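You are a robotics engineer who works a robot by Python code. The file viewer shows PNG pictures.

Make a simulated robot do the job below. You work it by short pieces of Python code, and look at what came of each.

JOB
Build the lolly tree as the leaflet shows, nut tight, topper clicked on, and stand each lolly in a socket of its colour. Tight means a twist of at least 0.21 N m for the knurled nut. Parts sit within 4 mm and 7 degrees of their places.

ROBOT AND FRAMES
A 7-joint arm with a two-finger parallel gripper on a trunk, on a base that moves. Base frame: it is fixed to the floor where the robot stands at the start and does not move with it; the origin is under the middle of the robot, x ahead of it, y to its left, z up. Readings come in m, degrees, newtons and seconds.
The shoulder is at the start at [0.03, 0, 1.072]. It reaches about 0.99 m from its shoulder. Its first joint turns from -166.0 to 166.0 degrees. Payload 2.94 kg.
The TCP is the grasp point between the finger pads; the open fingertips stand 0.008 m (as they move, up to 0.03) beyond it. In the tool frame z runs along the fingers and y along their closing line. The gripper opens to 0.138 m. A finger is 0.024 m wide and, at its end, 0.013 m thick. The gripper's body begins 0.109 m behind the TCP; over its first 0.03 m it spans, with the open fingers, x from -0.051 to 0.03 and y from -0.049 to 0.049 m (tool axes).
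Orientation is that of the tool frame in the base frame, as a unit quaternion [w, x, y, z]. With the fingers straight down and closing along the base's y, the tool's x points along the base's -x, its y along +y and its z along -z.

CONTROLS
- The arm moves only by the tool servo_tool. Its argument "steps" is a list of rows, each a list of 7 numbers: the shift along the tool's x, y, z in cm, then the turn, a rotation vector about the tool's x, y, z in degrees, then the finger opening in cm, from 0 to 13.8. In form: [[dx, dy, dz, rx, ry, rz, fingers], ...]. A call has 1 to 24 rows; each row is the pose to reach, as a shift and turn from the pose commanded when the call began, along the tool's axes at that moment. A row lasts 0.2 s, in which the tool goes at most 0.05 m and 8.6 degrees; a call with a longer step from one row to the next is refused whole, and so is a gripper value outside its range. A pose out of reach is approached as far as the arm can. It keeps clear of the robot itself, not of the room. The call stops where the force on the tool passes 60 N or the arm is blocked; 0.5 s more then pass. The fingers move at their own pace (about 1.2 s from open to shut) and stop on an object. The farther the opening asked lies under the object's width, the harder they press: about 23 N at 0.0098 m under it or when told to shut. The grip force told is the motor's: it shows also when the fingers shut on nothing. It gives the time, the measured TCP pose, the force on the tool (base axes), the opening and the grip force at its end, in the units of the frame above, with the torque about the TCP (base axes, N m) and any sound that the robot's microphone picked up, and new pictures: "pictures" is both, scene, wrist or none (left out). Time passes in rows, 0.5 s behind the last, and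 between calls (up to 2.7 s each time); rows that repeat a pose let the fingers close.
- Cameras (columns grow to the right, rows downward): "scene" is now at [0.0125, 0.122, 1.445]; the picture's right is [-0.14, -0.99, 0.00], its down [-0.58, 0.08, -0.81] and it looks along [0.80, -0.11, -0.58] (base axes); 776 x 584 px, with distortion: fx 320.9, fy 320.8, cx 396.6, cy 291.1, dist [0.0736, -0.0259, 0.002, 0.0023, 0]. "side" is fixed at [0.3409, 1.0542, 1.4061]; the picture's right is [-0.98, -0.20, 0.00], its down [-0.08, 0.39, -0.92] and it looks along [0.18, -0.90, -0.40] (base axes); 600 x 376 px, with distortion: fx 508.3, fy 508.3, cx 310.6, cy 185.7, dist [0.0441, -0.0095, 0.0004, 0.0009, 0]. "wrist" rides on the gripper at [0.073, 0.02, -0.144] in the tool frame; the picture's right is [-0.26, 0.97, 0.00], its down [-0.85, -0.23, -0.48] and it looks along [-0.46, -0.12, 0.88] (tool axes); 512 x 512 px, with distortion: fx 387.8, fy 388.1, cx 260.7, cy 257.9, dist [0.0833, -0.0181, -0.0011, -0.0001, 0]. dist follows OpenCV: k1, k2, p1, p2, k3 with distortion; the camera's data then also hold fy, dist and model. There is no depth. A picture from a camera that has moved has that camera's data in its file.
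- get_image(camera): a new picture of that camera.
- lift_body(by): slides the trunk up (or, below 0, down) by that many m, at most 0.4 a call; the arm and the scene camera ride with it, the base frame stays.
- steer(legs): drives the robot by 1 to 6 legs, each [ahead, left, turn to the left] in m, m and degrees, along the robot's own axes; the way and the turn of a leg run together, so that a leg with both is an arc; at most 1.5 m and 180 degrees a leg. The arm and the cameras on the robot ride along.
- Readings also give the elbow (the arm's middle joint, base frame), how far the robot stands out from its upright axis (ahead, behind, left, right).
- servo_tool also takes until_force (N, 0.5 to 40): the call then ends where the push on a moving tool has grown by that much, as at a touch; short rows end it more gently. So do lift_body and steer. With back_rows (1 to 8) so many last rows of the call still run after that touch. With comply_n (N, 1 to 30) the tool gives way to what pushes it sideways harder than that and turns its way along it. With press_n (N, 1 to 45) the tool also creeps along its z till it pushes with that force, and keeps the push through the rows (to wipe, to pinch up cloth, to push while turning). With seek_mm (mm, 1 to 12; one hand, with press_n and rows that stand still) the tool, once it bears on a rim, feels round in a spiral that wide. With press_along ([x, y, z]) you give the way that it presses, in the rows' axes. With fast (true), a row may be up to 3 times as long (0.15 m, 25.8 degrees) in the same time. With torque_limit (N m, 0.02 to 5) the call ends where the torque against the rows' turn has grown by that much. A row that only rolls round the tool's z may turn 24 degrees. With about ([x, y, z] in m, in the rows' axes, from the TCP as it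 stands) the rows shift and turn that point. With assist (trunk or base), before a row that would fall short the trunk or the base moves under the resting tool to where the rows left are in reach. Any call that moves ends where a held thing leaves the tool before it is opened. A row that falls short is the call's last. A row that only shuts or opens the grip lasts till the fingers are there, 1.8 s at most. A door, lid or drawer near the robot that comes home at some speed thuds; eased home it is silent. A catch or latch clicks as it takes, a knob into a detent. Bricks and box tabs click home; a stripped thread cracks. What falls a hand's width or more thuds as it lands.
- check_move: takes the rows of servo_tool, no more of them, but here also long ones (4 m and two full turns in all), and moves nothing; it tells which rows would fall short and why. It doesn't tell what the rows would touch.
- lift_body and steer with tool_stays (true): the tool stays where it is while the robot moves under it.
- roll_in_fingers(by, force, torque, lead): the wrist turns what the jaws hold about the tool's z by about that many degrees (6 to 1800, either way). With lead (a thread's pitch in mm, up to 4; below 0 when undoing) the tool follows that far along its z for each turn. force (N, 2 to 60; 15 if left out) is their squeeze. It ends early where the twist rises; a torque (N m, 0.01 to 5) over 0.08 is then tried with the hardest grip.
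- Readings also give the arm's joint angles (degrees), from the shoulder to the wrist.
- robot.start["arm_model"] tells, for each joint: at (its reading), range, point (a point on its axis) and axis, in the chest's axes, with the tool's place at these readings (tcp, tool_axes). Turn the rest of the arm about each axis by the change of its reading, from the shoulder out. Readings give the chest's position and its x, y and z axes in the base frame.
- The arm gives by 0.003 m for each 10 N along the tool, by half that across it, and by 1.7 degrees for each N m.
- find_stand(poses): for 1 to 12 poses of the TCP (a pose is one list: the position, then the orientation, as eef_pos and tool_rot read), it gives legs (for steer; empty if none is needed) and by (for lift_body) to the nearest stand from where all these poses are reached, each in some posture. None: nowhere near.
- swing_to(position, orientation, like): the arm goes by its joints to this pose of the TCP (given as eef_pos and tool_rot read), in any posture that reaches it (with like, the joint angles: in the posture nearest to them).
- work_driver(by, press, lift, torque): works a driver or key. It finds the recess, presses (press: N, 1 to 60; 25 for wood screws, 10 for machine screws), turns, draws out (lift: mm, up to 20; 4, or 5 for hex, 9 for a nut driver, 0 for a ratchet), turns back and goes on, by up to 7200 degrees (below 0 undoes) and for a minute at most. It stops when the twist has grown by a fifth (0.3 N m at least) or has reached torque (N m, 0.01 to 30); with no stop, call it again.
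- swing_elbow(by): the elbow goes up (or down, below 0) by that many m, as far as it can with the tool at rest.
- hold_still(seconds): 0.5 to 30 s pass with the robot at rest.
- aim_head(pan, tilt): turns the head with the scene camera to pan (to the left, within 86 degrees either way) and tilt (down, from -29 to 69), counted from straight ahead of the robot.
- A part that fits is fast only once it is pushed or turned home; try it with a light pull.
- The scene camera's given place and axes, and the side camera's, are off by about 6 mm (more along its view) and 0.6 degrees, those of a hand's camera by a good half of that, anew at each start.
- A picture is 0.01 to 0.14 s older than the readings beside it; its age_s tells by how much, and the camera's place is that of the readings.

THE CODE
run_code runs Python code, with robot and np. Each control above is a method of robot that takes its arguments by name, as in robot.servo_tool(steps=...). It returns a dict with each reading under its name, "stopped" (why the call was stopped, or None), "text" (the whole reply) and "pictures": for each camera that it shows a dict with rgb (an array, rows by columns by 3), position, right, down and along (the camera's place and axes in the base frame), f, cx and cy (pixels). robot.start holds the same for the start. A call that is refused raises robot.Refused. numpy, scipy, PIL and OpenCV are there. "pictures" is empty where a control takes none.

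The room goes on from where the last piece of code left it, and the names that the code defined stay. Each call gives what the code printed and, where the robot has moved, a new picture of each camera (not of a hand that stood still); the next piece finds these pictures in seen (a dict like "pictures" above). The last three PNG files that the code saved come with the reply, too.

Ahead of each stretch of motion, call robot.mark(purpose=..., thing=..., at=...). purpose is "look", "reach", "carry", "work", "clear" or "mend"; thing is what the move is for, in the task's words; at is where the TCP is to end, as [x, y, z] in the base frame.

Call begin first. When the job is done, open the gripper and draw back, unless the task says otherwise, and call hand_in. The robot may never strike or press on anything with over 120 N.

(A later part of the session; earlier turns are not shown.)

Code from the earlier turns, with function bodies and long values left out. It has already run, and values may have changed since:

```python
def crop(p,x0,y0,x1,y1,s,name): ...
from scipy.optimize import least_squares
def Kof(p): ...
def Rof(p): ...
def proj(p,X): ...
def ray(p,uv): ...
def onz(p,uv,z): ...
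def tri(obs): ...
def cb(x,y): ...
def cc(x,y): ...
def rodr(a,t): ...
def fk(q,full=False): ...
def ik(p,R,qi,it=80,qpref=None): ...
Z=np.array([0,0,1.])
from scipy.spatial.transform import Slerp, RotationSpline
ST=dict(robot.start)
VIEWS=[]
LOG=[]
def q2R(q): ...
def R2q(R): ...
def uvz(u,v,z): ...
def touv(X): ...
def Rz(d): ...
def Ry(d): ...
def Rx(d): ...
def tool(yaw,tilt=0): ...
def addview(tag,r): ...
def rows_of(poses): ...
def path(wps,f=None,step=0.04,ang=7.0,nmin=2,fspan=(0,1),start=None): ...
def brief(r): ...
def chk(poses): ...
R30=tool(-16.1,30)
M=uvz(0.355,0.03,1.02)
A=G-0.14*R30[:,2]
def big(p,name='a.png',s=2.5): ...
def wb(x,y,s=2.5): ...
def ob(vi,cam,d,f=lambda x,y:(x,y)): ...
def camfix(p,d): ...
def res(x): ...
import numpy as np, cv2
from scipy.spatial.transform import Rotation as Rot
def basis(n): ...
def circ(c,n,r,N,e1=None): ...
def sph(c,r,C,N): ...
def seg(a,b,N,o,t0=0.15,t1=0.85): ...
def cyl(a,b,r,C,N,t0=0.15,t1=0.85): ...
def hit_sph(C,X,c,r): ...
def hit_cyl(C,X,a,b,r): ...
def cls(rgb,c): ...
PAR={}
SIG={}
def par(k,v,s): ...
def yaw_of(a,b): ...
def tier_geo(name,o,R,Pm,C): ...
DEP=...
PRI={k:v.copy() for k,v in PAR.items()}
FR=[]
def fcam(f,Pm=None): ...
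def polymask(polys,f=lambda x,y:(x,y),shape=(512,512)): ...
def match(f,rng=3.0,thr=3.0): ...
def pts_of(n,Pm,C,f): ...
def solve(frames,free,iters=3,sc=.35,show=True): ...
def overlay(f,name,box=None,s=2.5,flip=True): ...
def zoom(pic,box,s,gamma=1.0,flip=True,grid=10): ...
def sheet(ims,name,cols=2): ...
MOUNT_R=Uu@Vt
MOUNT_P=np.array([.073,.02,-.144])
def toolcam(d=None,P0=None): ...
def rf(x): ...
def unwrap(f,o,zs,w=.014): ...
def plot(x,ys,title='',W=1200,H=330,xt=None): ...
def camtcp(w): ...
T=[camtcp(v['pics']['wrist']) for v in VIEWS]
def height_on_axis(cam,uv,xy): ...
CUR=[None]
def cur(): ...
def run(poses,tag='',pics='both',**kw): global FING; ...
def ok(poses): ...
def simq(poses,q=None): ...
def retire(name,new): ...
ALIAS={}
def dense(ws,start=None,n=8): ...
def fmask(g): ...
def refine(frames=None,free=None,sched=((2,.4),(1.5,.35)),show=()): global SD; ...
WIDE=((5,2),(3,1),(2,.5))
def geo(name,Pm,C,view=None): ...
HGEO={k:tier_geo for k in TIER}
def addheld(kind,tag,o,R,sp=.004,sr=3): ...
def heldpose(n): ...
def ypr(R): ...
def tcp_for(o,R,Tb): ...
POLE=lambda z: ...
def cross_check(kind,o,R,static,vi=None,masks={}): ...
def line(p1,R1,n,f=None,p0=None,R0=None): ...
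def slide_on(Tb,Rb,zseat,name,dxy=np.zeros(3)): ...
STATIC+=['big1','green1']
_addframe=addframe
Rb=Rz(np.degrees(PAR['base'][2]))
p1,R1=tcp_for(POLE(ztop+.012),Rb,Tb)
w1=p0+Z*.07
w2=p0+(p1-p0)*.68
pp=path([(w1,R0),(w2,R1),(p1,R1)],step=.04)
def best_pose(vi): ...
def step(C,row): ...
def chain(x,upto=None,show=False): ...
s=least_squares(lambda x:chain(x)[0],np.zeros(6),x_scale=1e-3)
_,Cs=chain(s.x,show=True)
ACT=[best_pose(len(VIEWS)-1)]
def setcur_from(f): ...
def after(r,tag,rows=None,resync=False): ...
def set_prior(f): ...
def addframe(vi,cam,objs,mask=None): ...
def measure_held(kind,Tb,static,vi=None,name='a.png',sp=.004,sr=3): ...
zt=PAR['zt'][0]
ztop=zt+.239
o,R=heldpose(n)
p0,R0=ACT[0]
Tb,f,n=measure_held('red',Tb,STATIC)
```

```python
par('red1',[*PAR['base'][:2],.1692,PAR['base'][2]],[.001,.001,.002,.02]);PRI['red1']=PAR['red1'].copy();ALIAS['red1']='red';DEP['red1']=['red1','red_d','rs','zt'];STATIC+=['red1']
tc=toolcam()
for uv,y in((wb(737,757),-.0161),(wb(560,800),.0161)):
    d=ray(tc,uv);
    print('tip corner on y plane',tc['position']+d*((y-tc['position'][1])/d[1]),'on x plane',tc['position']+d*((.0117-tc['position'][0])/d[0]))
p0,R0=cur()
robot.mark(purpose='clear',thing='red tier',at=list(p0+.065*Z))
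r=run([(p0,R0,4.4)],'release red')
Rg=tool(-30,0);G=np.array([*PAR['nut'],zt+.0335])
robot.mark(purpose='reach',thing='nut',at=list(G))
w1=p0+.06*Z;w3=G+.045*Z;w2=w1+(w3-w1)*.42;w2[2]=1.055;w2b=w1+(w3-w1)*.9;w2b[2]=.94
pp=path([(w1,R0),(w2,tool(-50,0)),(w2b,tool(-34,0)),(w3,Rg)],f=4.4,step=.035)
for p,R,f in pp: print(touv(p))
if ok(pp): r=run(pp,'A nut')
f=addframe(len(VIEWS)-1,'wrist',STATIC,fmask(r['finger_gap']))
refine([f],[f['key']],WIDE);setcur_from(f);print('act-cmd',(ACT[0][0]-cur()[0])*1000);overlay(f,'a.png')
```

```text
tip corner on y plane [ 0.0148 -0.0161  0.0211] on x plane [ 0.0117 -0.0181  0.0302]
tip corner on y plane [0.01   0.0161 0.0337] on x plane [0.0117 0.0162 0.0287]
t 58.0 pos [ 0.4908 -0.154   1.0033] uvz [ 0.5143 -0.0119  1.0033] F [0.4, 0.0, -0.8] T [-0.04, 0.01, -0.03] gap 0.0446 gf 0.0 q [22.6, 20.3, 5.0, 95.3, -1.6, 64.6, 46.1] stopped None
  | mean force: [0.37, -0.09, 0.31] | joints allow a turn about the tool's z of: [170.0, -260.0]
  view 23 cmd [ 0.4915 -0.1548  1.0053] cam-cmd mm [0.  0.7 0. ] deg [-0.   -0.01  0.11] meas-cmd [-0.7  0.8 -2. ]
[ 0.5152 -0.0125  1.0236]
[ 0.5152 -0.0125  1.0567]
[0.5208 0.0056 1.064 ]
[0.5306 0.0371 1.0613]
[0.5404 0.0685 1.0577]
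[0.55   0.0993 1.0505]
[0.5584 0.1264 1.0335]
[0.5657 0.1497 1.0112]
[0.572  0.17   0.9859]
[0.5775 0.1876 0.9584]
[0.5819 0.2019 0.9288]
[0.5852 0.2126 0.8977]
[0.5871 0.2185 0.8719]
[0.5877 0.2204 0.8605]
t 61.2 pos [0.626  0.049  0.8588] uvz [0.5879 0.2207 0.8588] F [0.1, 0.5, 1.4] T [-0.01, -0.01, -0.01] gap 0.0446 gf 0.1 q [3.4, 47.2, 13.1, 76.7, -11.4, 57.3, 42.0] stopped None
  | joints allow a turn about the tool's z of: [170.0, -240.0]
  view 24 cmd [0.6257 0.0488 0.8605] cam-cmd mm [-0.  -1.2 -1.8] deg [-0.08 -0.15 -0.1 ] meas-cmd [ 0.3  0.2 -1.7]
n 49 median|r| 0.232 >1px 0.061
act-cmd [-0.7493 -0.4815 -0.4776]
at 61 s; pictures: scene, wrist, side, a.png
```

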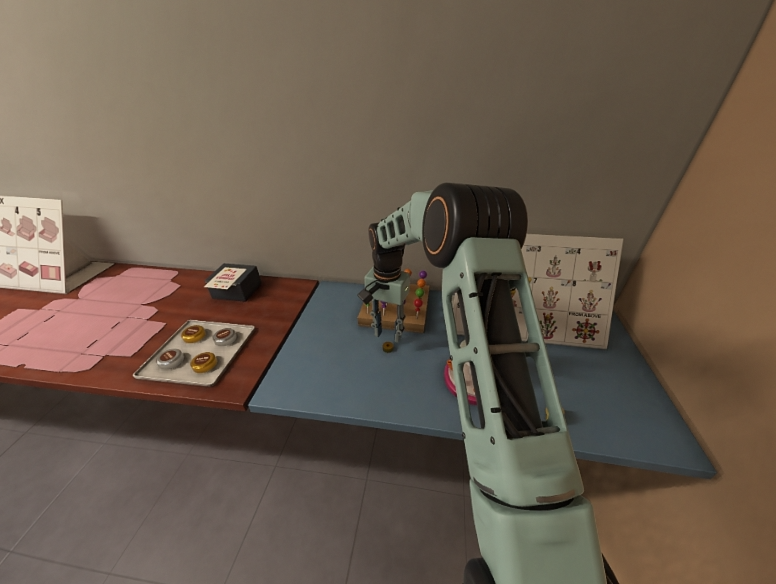

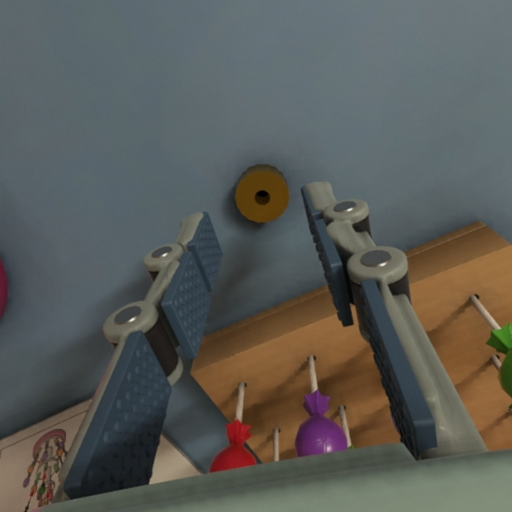

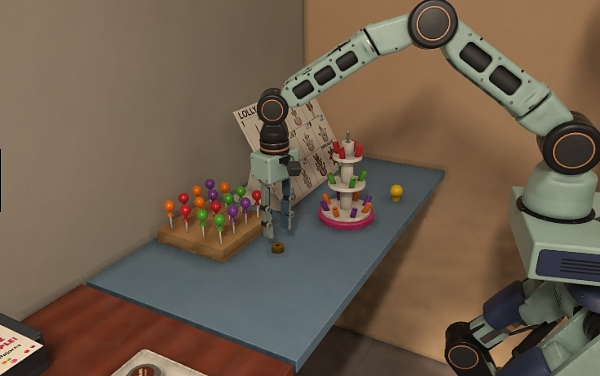

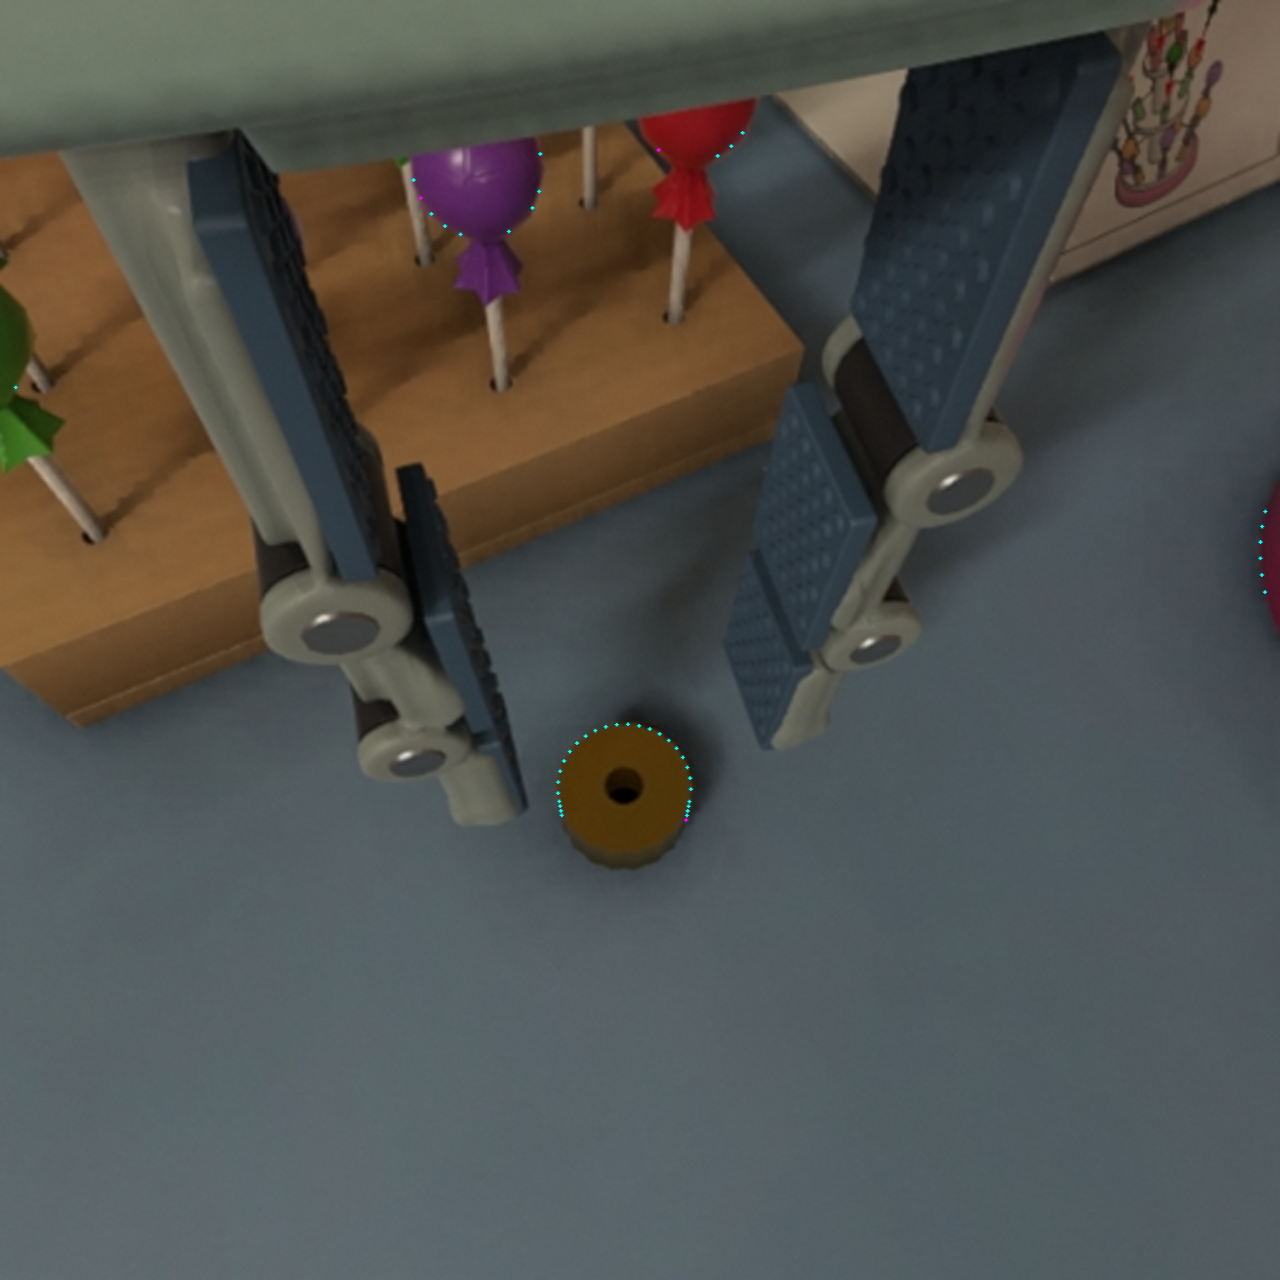

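```python
G=np.array([*PAR['nut'],zt+.0335])-.7*(ACT[0][0]-cur()[0])
pp=path([(G,Rg)],f=4.2,step=.015);pp+=[(G,Rg,4.2),(G,Rg,1.8)]
if ok(pp): r=run(pp,'grip nut')
def nut_geo(kind,o,R,Pm,C):
    r_,h=Pm['nut_d'];n=R[:,2];E=[('nutside','brass',cyl(o,o+n*h,r_,C,4))]
    X,T_,O=circ(o+n*h,n,r_,48,R[:,0]);E.append(('nut','brass',(X,T_,O),np.sum((X-C)*O,1)>0))
    E.append(('nutin','any',(X,T_,O),np.sum((X-C)*O,1)<-0.03))
    X,T_,O=circ(o,n,r_,48,R[:,0]);E.append(('nut','brass',(X,T_,O),np.sum((X-C)*O,1)<0))
    X,T_,O=circ(o+n*h,n,.0041,20,R[:,0]);E.append(('nh','any',(X,T_,-O)))
    return E,[('c',o,o+n*h,r_)]
HGEO['nut']=nut_geo;STATIC.remove('nut')
p0,R0=cur();Tb=(R0.T@(np.array([*PAR['nut'],zt])-p0),R0.T@Rz(-30))
Tb,f,n=measure_held('nut',Tb,STATIC,sp=.001,sr=.3);overlay(f,'a.png',(190,170,330,300),8)
```

```text
t 63.1 pos [0.6255 0.0485 0.8153] uvz [0.5875 0.2201 0.8153] F [-0.4, 0.1, 0.0] T [0.02, -0.03, -0.01] gap 0.0298 gf 22.3 q [2.8, 51.0, 12.2, 77.3, -11.9, 52.9, 42.3] stopped None
  | mean force: [-0.03, 0.36, 0.22] | joints allow a turn about the tool's z of: [170.0, -240.0]
  view 25 cmd [0.6263 0.0491 0.8158] cam-cmd mm [-0.9 -0.6  0.7] deg [ 0.01 -0.06 -0.04] meas-cmd [-0.8 -0.6 -0.5]
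n 47 median|r| 0.277 >1px 0.0
 act-cmd [-0.37 -0.49  0.1 ] held at [0.6253 0.049  0.783 ] ypr [-30.02  -0.11  -0.03] in hand [ 0.8  0.  32.9] 
 moved in hand mm [ 0.48  0.59 -0.91] deg [ 0.05 -0.08 -0.  ]
at 63 s; pictures: scene, wrist, side, a.png
```

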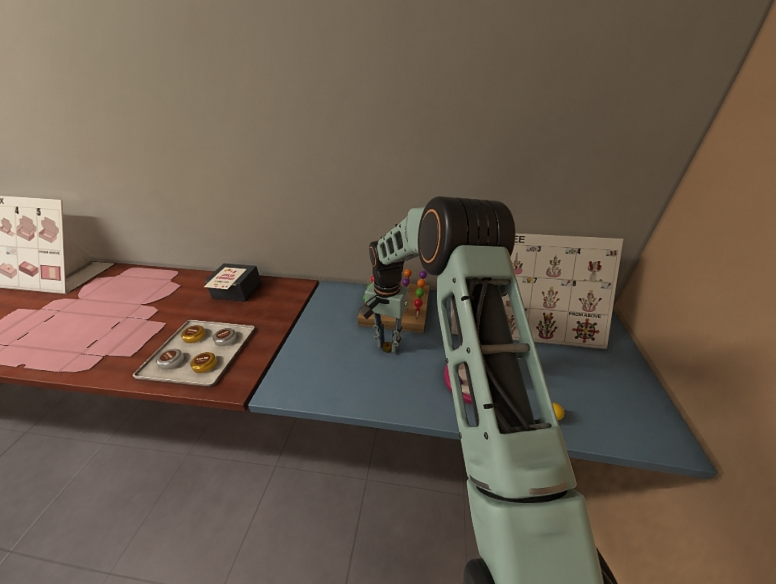

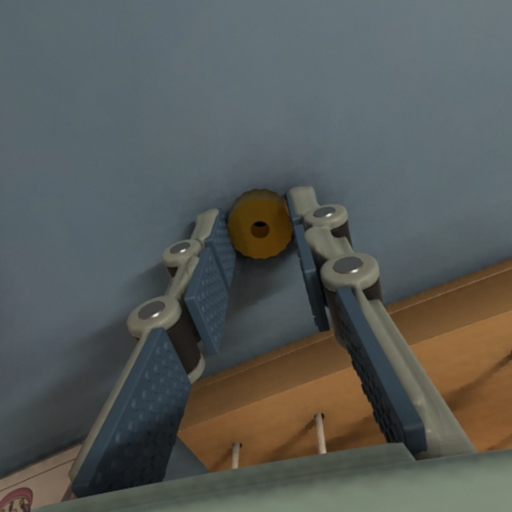

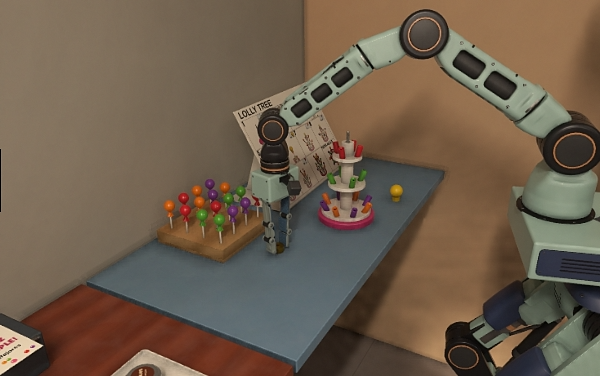

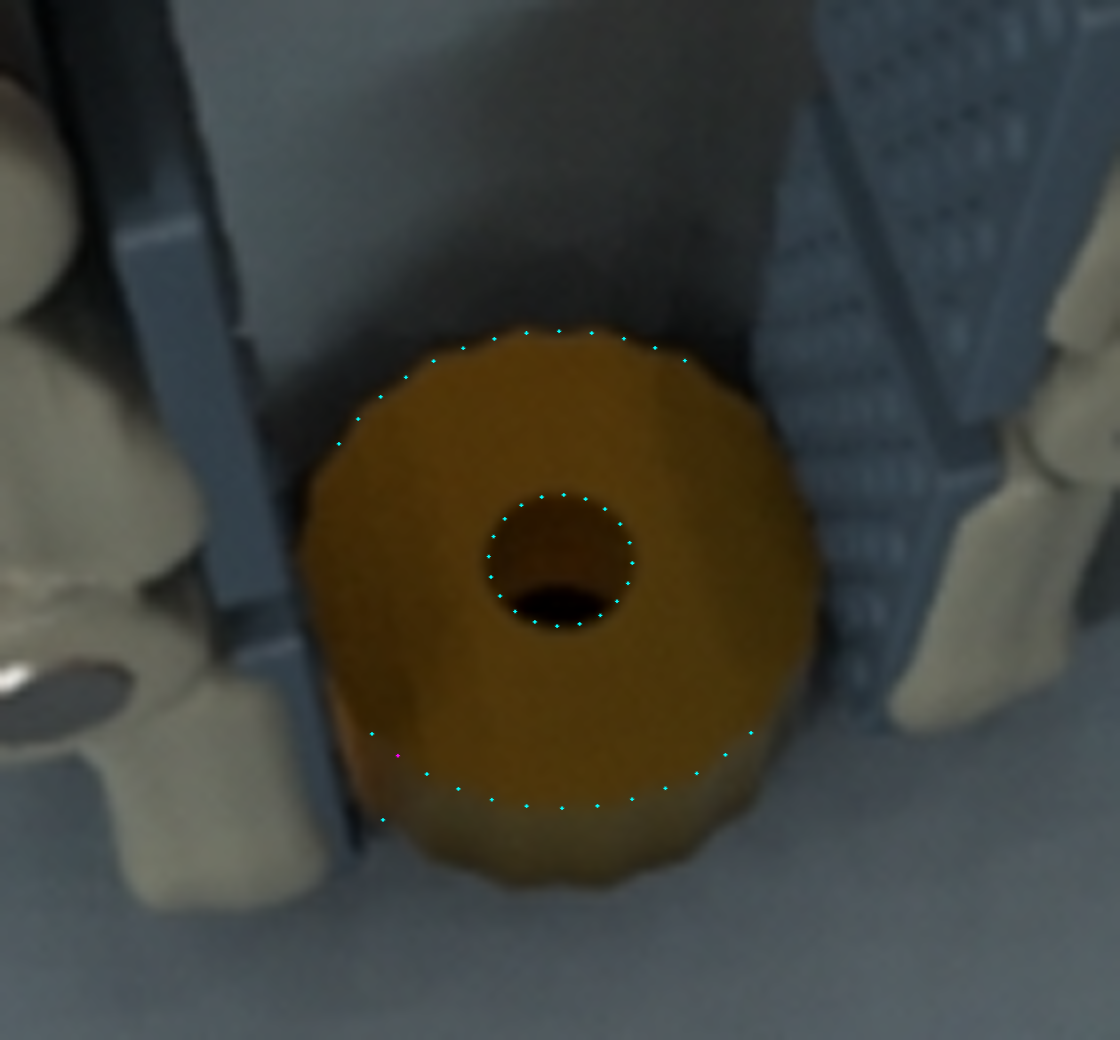

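```python
Tn=(np.array([.0006,0,.0333]),np.diag([-1.,1,-1]))
def nut_tcp(z,h,d=np.zeros(3)):
    R=tool(h,0);return POLE(z)+d-R@Tn[0],R
p0,R0=cur();p1,R1=nut_tcp(ztop+.009,60)
robot.mark(purpose='carry',thing='nut',at=list(nut_tcp(ztop,60)[0]))
w1=p0+Z*.07;w2=p0+(p1-p0)*.55;w2[2]=p1[2]+.008
pp=path([(w1,tool(-18,0)),(w2,tool(35,0)),(p1,R1)],step=.035,ang=7.5)
if ok(pp): r=run(pp,'nut over stud')
Tb,f,n=measure_held('nut',Tn,STATIC,sp=.001,sr=.3)
o,R=heldpose(n);print('wrist: off pole mm',(o-POLE(ztop))*1000)
sheet([zoom(r['pictures']['side'],(320,100,380,170),10),zoom(r['pictures']['scene'],(460,275,520,345),10)],'b.png')
```

```text
t 66.4 pos [ 0.4914 -0.1534  1.0627] uvz [ 0.5147 -0.0111  1.0627] F [0.3, 0.1, -1.3] T [0.01, 0.04, 0.03] gap 0.0298 gf 23.2 q [42.7, 19.6, 31.6, 89.6, -10.8, 73.9, -69.5] stopped None
  | joints allow a turn about the tool's z of: [250.0, -140.0]
  view 26 cmd [ 0.4913 -0.1529  1.0633] cam-cmd mm [1.6 0.4 0.2] deg [-0.14  0.18 -0.  ] meas-cmd [ 0.1 -0.5 -0.6]
n 443 median|r| 0.252 >1px 0.059
 act-cmd [-0.68  0.6  -0.14] held at [ 0.4903 -0.1531  1.0298] ypr [60.    0.17  0.03] in hand [ 0.7 -0.  33.4] 
 moved in hand mm [ 0.12 -0.03  0.07] deg [-0.09 -0.04 -0.01]
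wrist: off pole mm [-0.7469  0.3656  8.792 ]
at 66 s; pictures: scene, wrist, side, a.png, b.png
```

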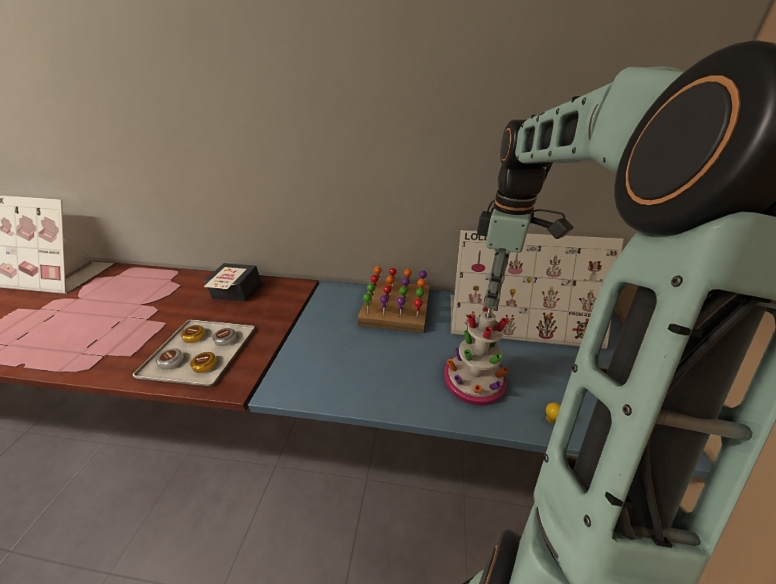

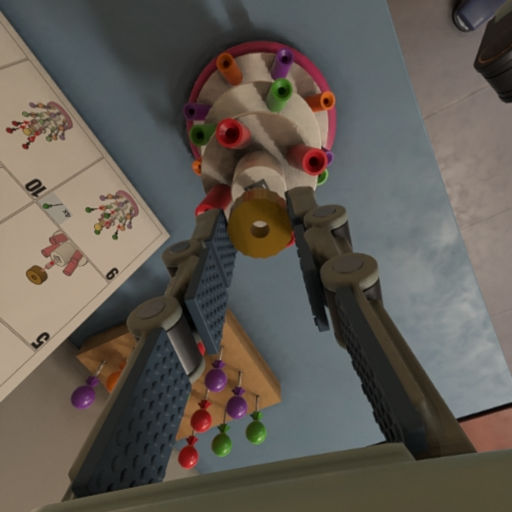

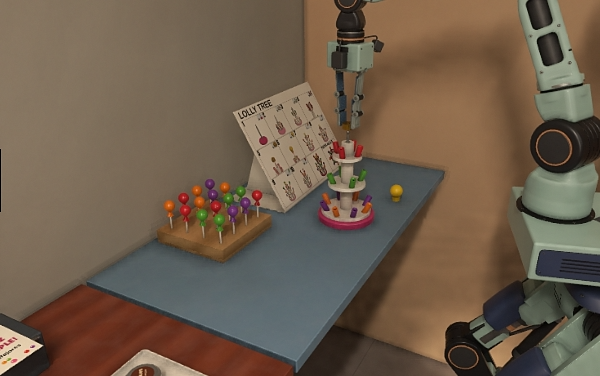

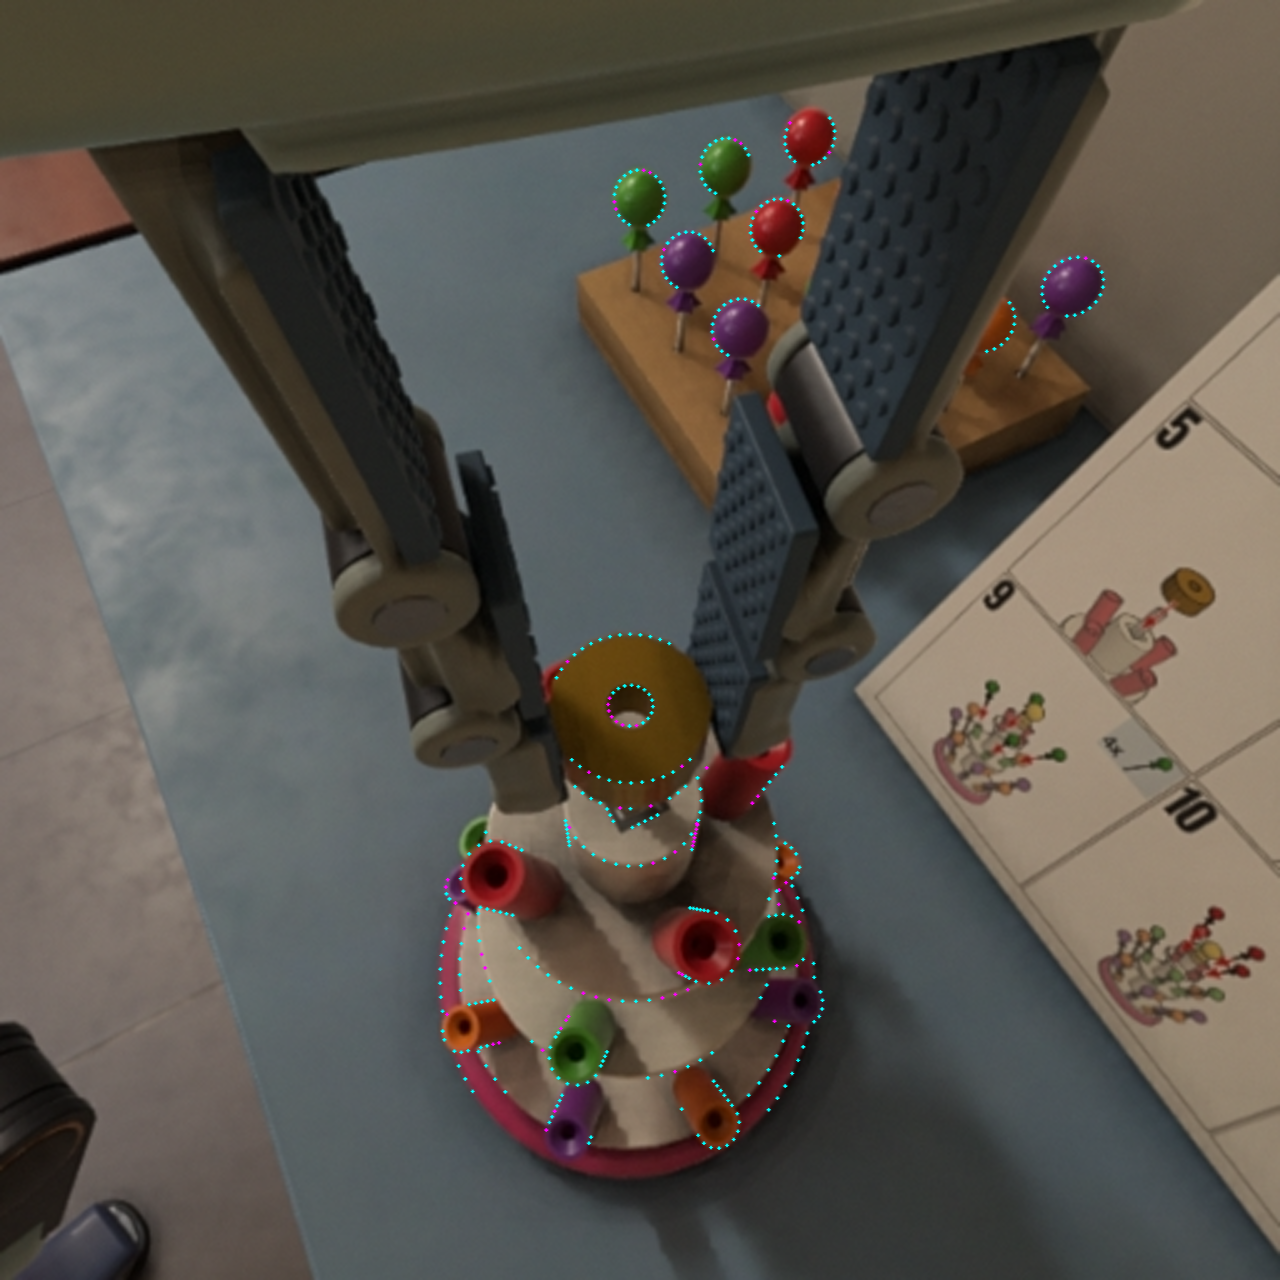

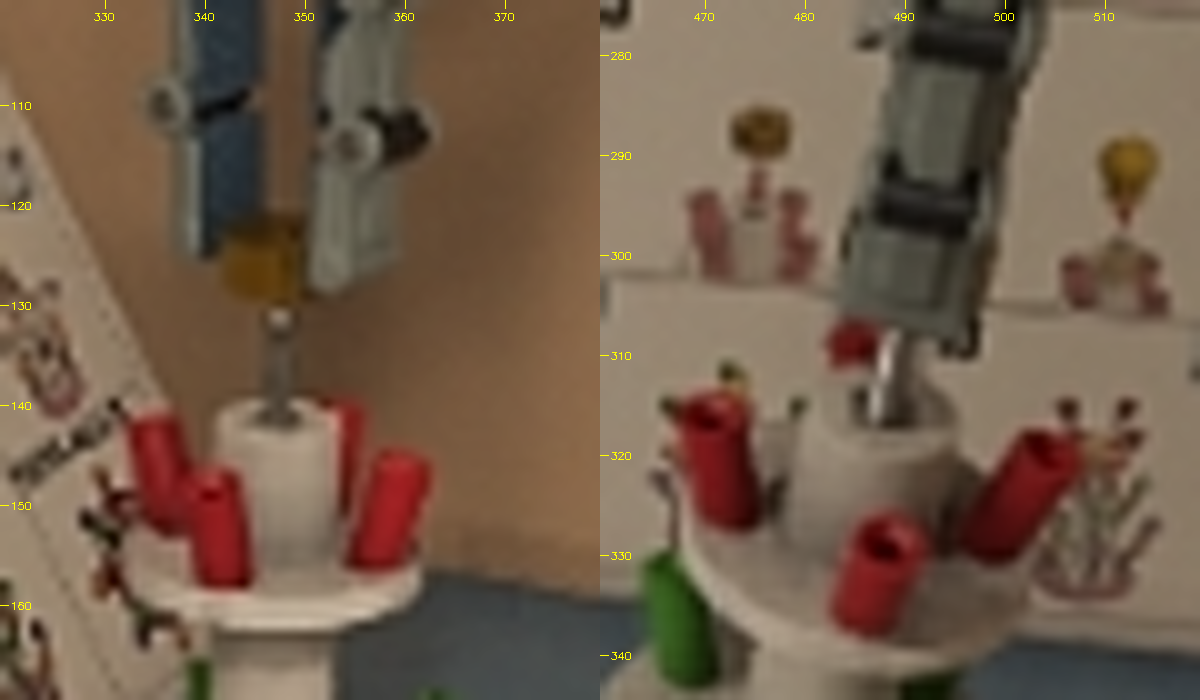

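```python
dn=np.array([.0006,-.0004,0])
pa,Ra=nut_tcp(ztop+.003,60,dn);pb,_=nut_tcp(ztop-.012,60,dn)
pp=line(pa,Ra,2)+line(pb,Ra,8,p0=pa,R0=Ra)
r=run(pp,'nut touch',until_force=3)
Tb,f,n=measure_held('nut',Tn,STATIC,sp=.001,sr=.3)
o,R=heldpose(n);print('wrist: off pole mm',(o-POLE(ztop))*1000)
overlay(f,'a.png',(190,150,330,290),8)
sheet([zoom(r['pictures']['side'],(320,100,380,170),10),zoom(r['pictures']['scene'],(460,275,520,345),10)],'b.png')
```

```text
t 68.8 pos [ 0.4909 -0.1528  1.0419] uvz [ 0.514  -0.0107  1.0419] F [-0.6, 0.0, -0.7] T [-0.01, 0.01, 0.01] gap 0.0298 gf 22.9 q [42.4, 20.5, 31.2, 91.7, -11.3, 71.0, -69.0] stopped None
  | joints allow a turn about the tool's z of: [250.0, -140.0]
  view 27 cmd [ 0.4919 -0.1533  1.0423] cam-cmd mm [0.2 0.8 1.7] deg [-0.09  0.13 -0.03] meas-cmd [-1.   0.5 -0.4]
n 386 median|r| 0.258 >1px 0.028
 act-cmd [-0.5   0.65  1.05] held at [ 0.4911 -0.1533  1.0098] ypr [59.98  0.12  0.01] in hand [ 0.5 -0.  33.5] 
 moved in hand mm [-0.06 -0.02  0.23] deg [-0.06 -0.09 -0.1 ]
wrist: off pole mm [  0.1089   0.1687 -11.1719]
at 69 s; pictures: scene, wrist, side, a.png, b.png
```

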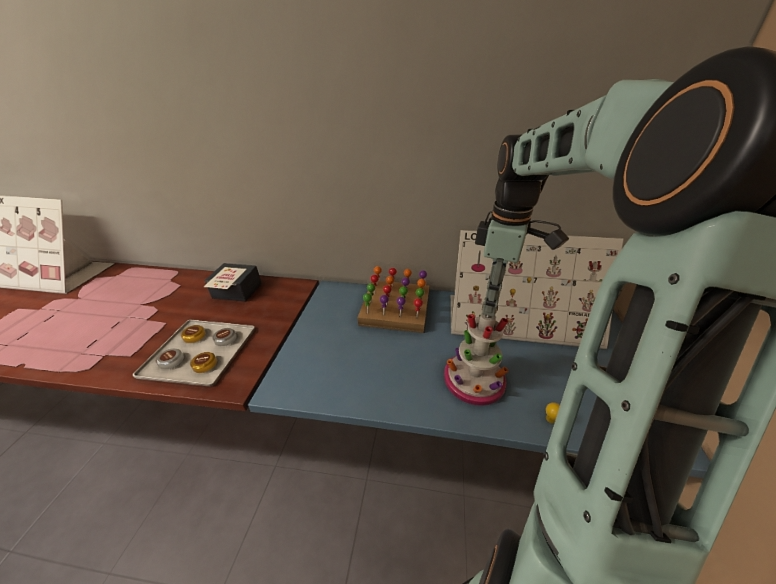

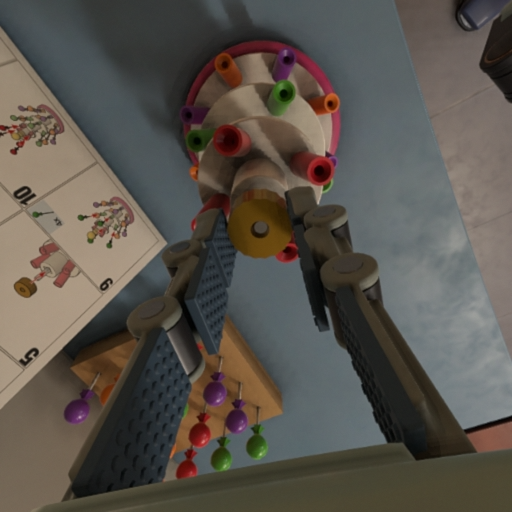

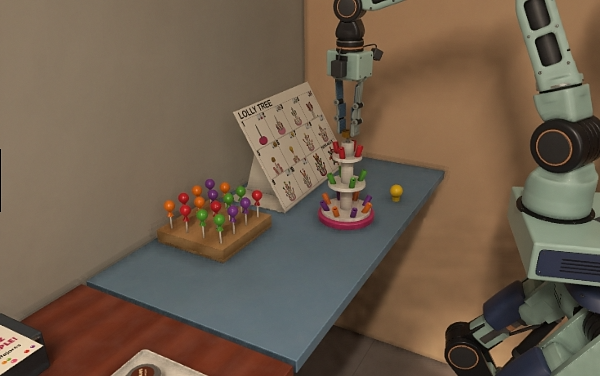

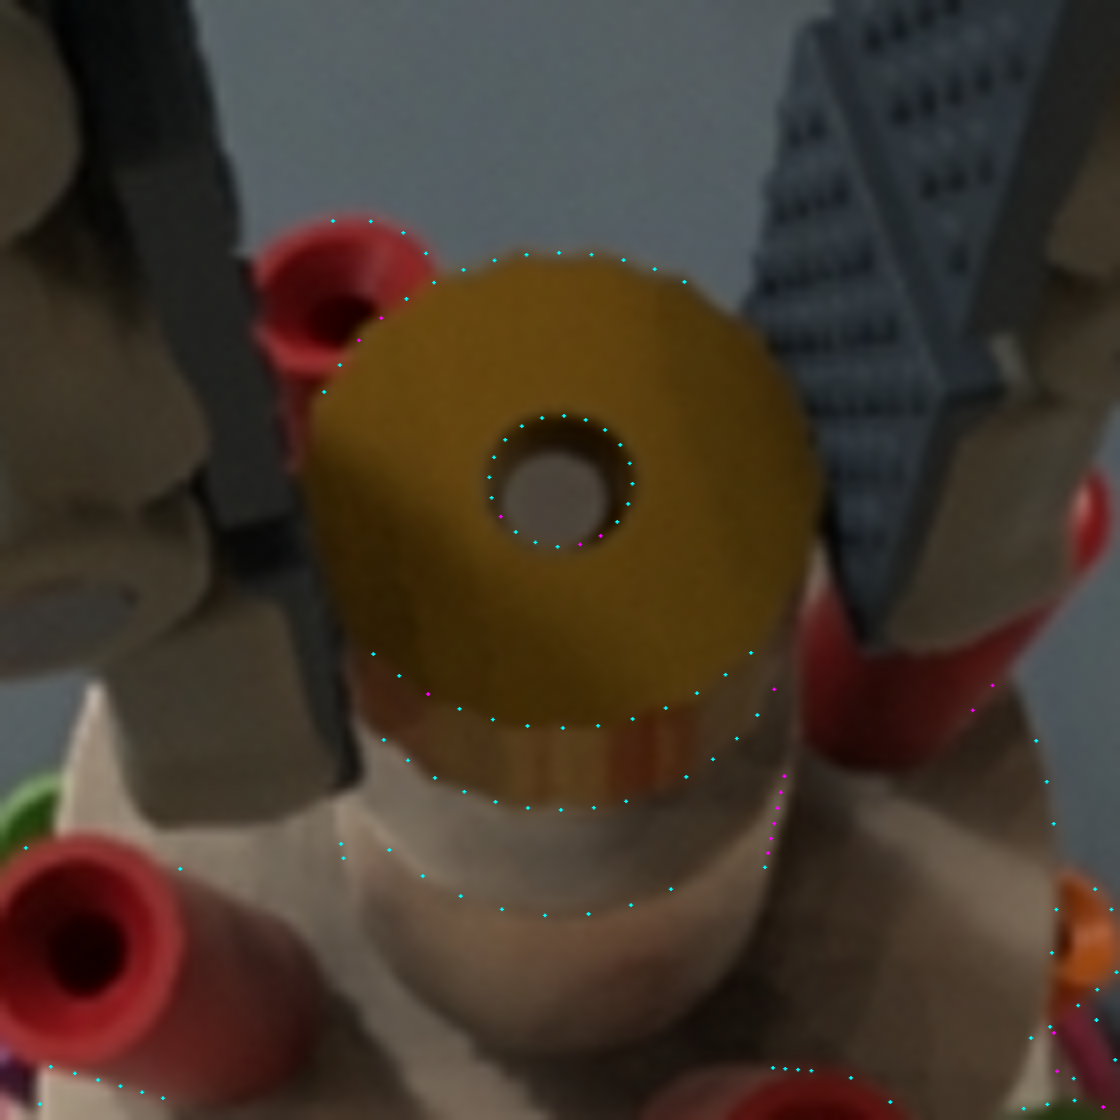

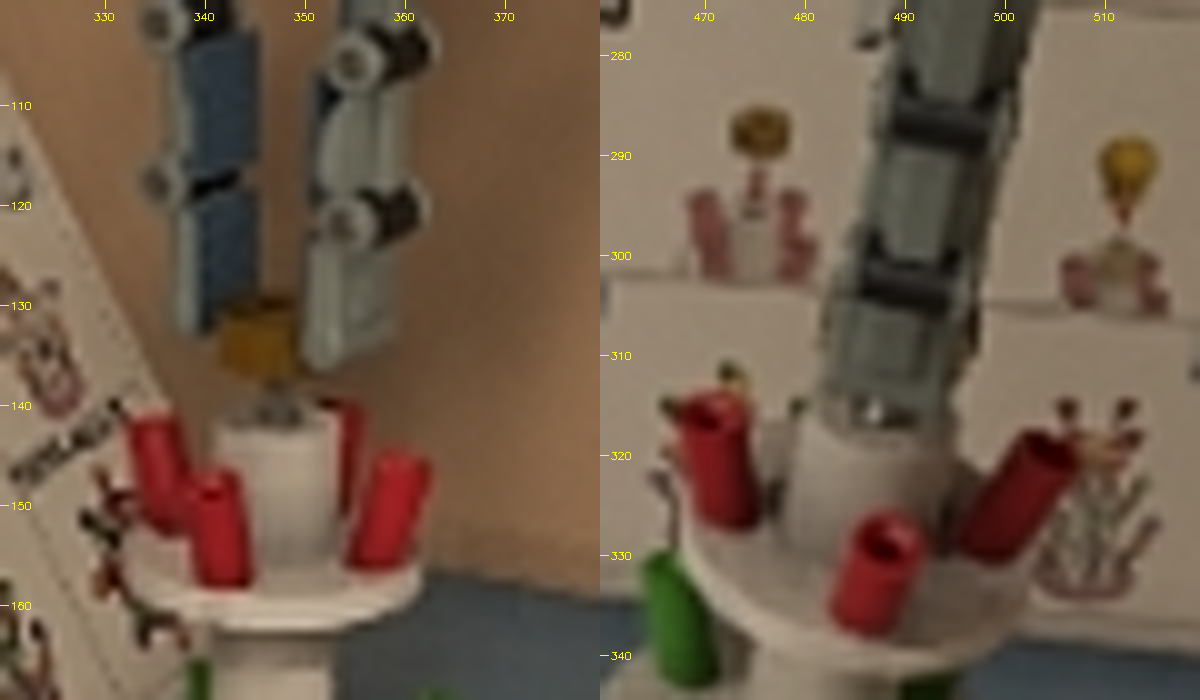

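```python
pb,_=nut_tcp(zt+.2107-.002,60,dn)
r=run(line(pb,Ra,10),'nut touch2',until_force=3)
Tb,f,n=measure_held('nut',Tn,STATIC,sp=.001,sr=.3)
o,R=heldpose(n);print('nut over hub top mm',(o-POLE(zt+.2107))*1000)
overlay(f,'a.png',(190,150,330,290),8)
sheet([zoom(r['pictures']['side'],(320,100,380,170),10),zoom(r['pictures']['scene'],(460,275,520,345),10)],'b.png')
```

```text
t 70.8 pos [ 0.4904 -0.1533  1.0308] uvz [ 0.5137 -0.0113  1.0308] F [-2.9, -2.1, 0.6] T [-0.01, 0.02, 0.03] gap 0.0298 gf 22.9 q [42.1, 21.0, 30.9, 92.7, -11.7, 69.6, -68.6] stopped stopped in row 7: the force on the tool changed by as much as was asked; the commanded pose now lies on the row's line, as far along as the tool got
  | joints allow a turn about the tool's z of: [260.0, -140.0] | stopped in row 7: the force on the tool changed by as much as was asked; the commanded pose now lies on the row's line, as far along as the tool got
  view 28 cmd [ 0.4919 -0.1533  1.0324] cam-cmd mm [ 1.1  0.6 -0.4] deg [-0.27  0.24 -0.17] meas-cmd [-1.5  0.  -1.6]
n 350 median|r| 0.234 >1px 0.049
 act-cmd [-1.11  0.53  0.48] held at [ 0.4904 -0.1532  0.9987] ypr [59.89  0.2  -0.  ] in hand [ 0.3  0.1 34.2] 
 moved in hand mm [-0.25  0.12  0.88] deg [ 0.04 -0.13 -0.03]
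nut over hub top mm [-0.6034  0.2465  5.9857]
at 71 s; pictures: scene, wrist, side, a.png, b.png
```

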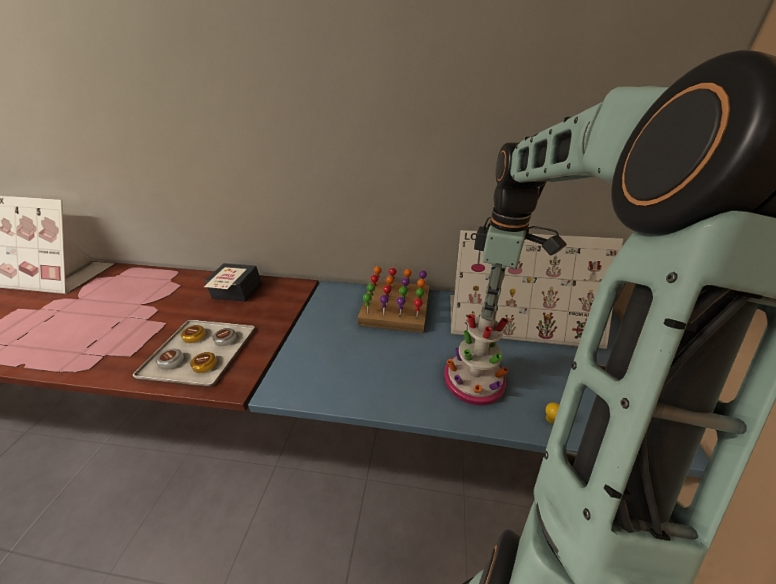

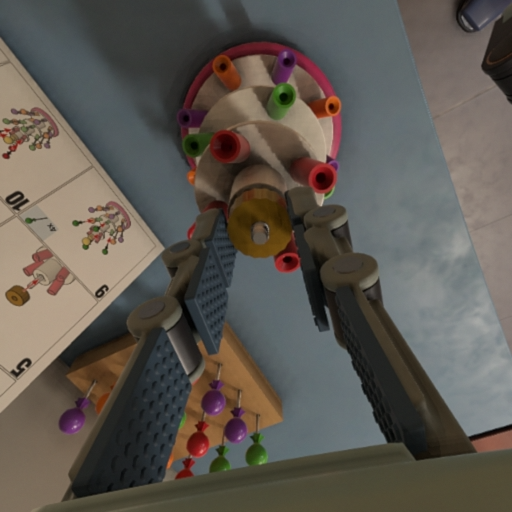

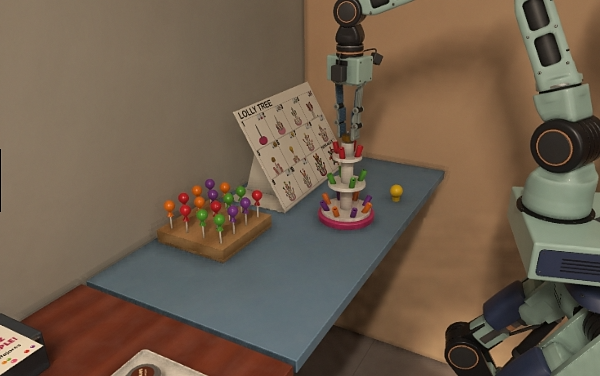

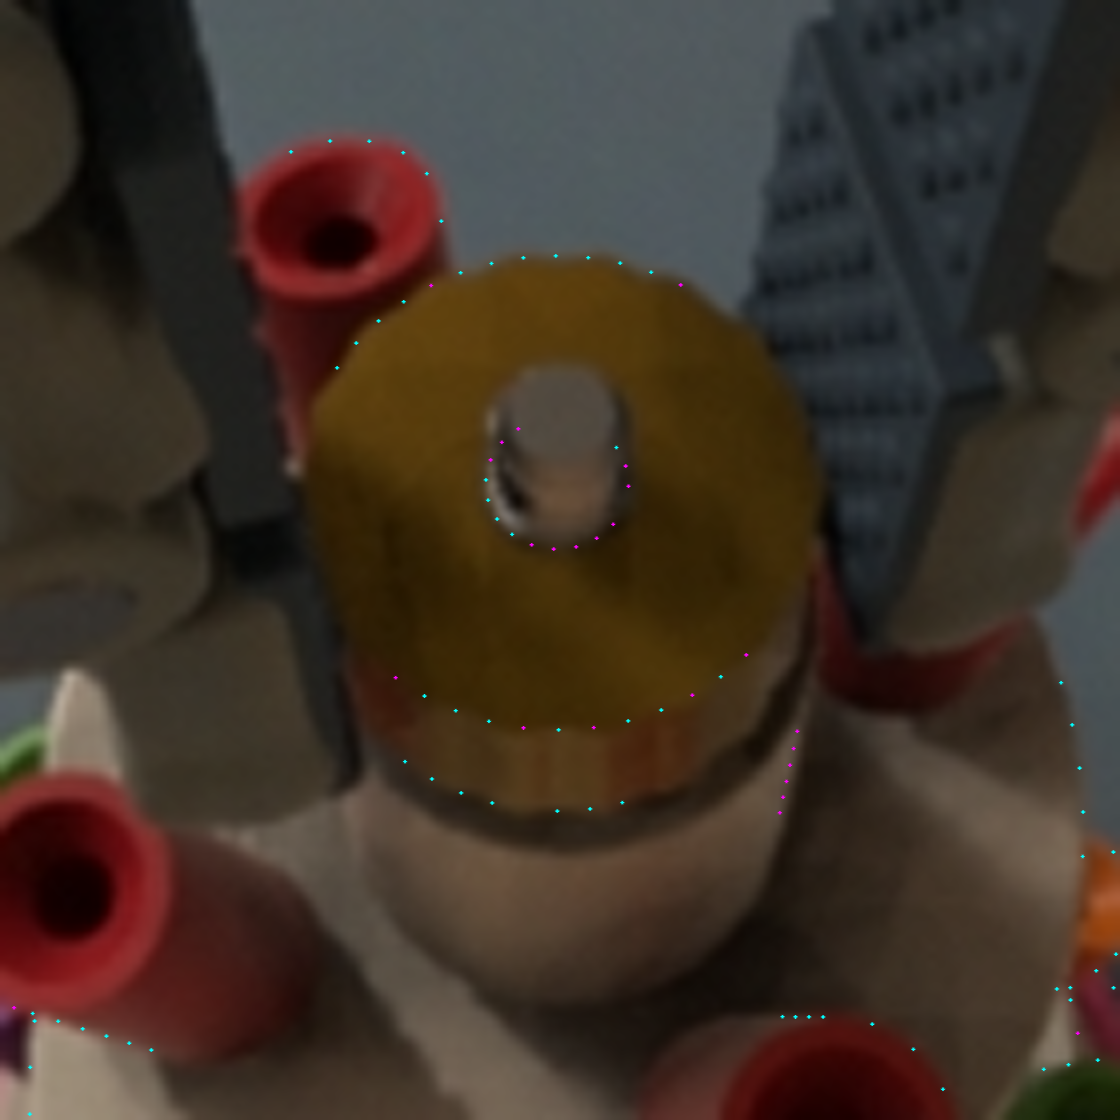

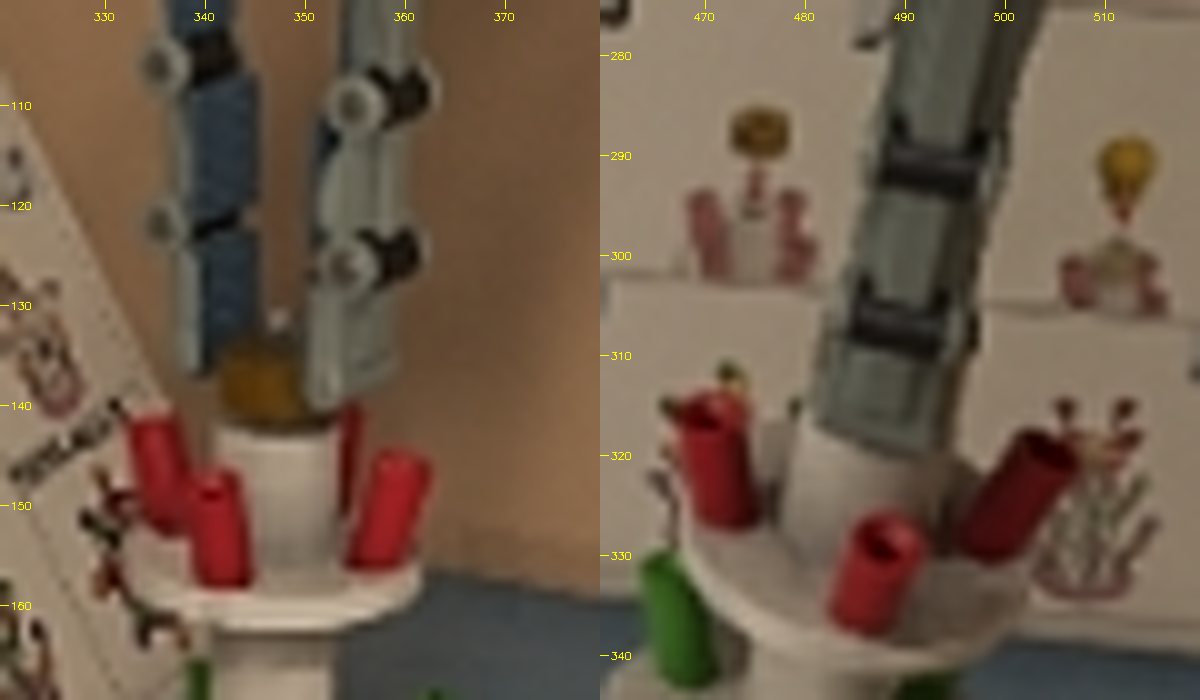

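```python
p0,R0=cur();axis=np.array([.4912,-.1539,p0[2]])
robot.mark(purpose='work',thing='nut',at=list(axis-.006*Z))
N=15;pp=[(p0+(axis-p0)*min(1,(i+1)/4)-Z*.00125*(8*(i+1))/360,tool(60-8*(i+1),0),1.8) for i in range(N)]
r=run(pp+[pp[-1]]*1,'nut first turn',torque_limit=.15)
```

```text
t 74.1 pos [ 0.4903 -0.1534  1.0304] uvz [ 0.5136 -0.0114  1.0304] F [0.4, -0.5, 0.4] T [-0.04, -0.01, 0.02] gap 0.0298 gf 23.0 q [25.5, 18.9, 8.9, 92.9, -2.9, 68.6, 43.9] stopped None
  | joints allow a turn about the tool's z of: [140.0, -260.0]
  view 29 cmd [ 0.4912 -0.1539  1.0319] cam-cmd mm [-0.3 -0.3  0.7] deg [ 0.07 -0.01  0.12] meas-cmd [-0.9  0.5 -1.5]
at 74 s; pictures: scene, wrist, side
```

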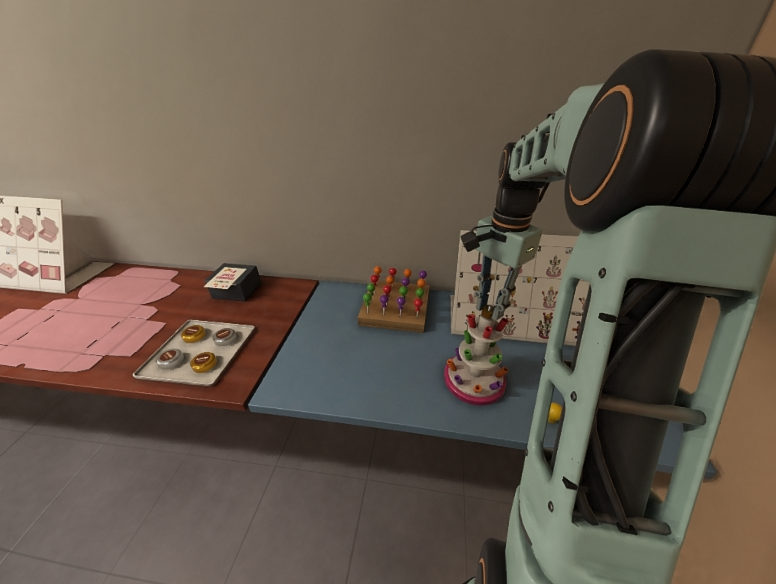

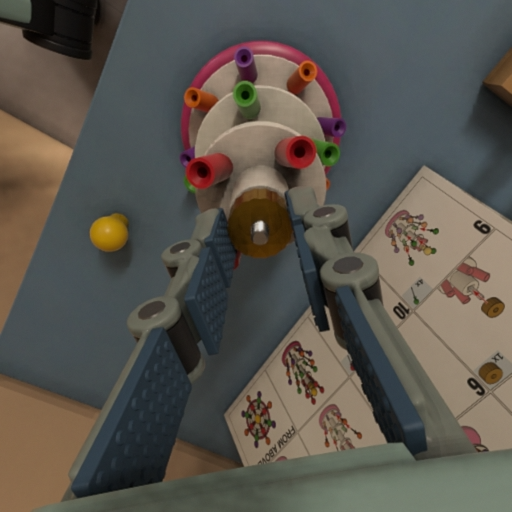

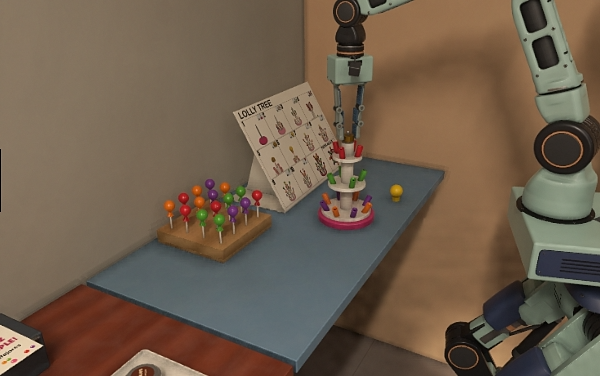

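```python
r=robot.roll_in_fingers(by=1800,lead=1.25,torque=0.27,force=15)
print(r['text'])
after(r,'nut rolled',resync=True);FING=r['finger_gap']*100
sheet([zoom(r['pictures']['side'],(320,100,380,170),10),zoom(r['pictures']['scene'],(460,275,520,345),10)],'b.png')
```

```text
t: 140.8
eef_pos: [0.4892, -0.1533, 1.0277]
tool_rot: [-0.009, 1.0, -0.003, 0.001]
ft_force: [0.1, 0.0, -0.4]
mean force: [-0.02, 0.15, -0.02]
torque: [0.0, 0.0, -0.02]
finger_gap: 0.0452
grasp_force: 0.2
joint angles: [-4.8, 21.0, -30.5, 93.4, 12.3, 68.9, 151.8]
elbow: [0.1871, -0.0029, 1.397]
trunk travel left (down, up): [-0.29, 0.163]
robot x, y, heading: [0.0002, 0.0016, -0.1]
stands out: [0.586, 0.283, 0.283, 0.283]
chest position: [0.0, 0.0003, 1.0702]
chest axes: [[1.0, 0.0, 0.0], [0.0, 1.0, 0.0], [0.0, 0.0, 1.0]]
head pan, tilt: [-8.0, 35.8]
fingers rolled: 1200.0
strokes: 8
t 140.8 pos [ 0.4892 -0.1533  1.0277] uvz [ 0.5125 -0.0116  1.0277] F [0.1, 0.0, -0.4] T [0.0, 0.0, -0.02] gap 0.0452 gf 0.2 q [-4.8, 21.0, -30.5, 93.4, 12.3, 68.9, 151.8] stopped None
  | mean force: [-0.02, 0.15, -0.02] | fingers rolled: 1200.0 | strokes: 8
  view 30 cmd [ 0.4899 -0.1538  1.0292] cam-cmd mm [ 0.3 -0.5 -0.5] deg [-0.08  0.04  0.  ] meas-cmd [-0.7  0.5 -1.5]
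at 141 s; pictures: scene, wrist, side, b.png
```

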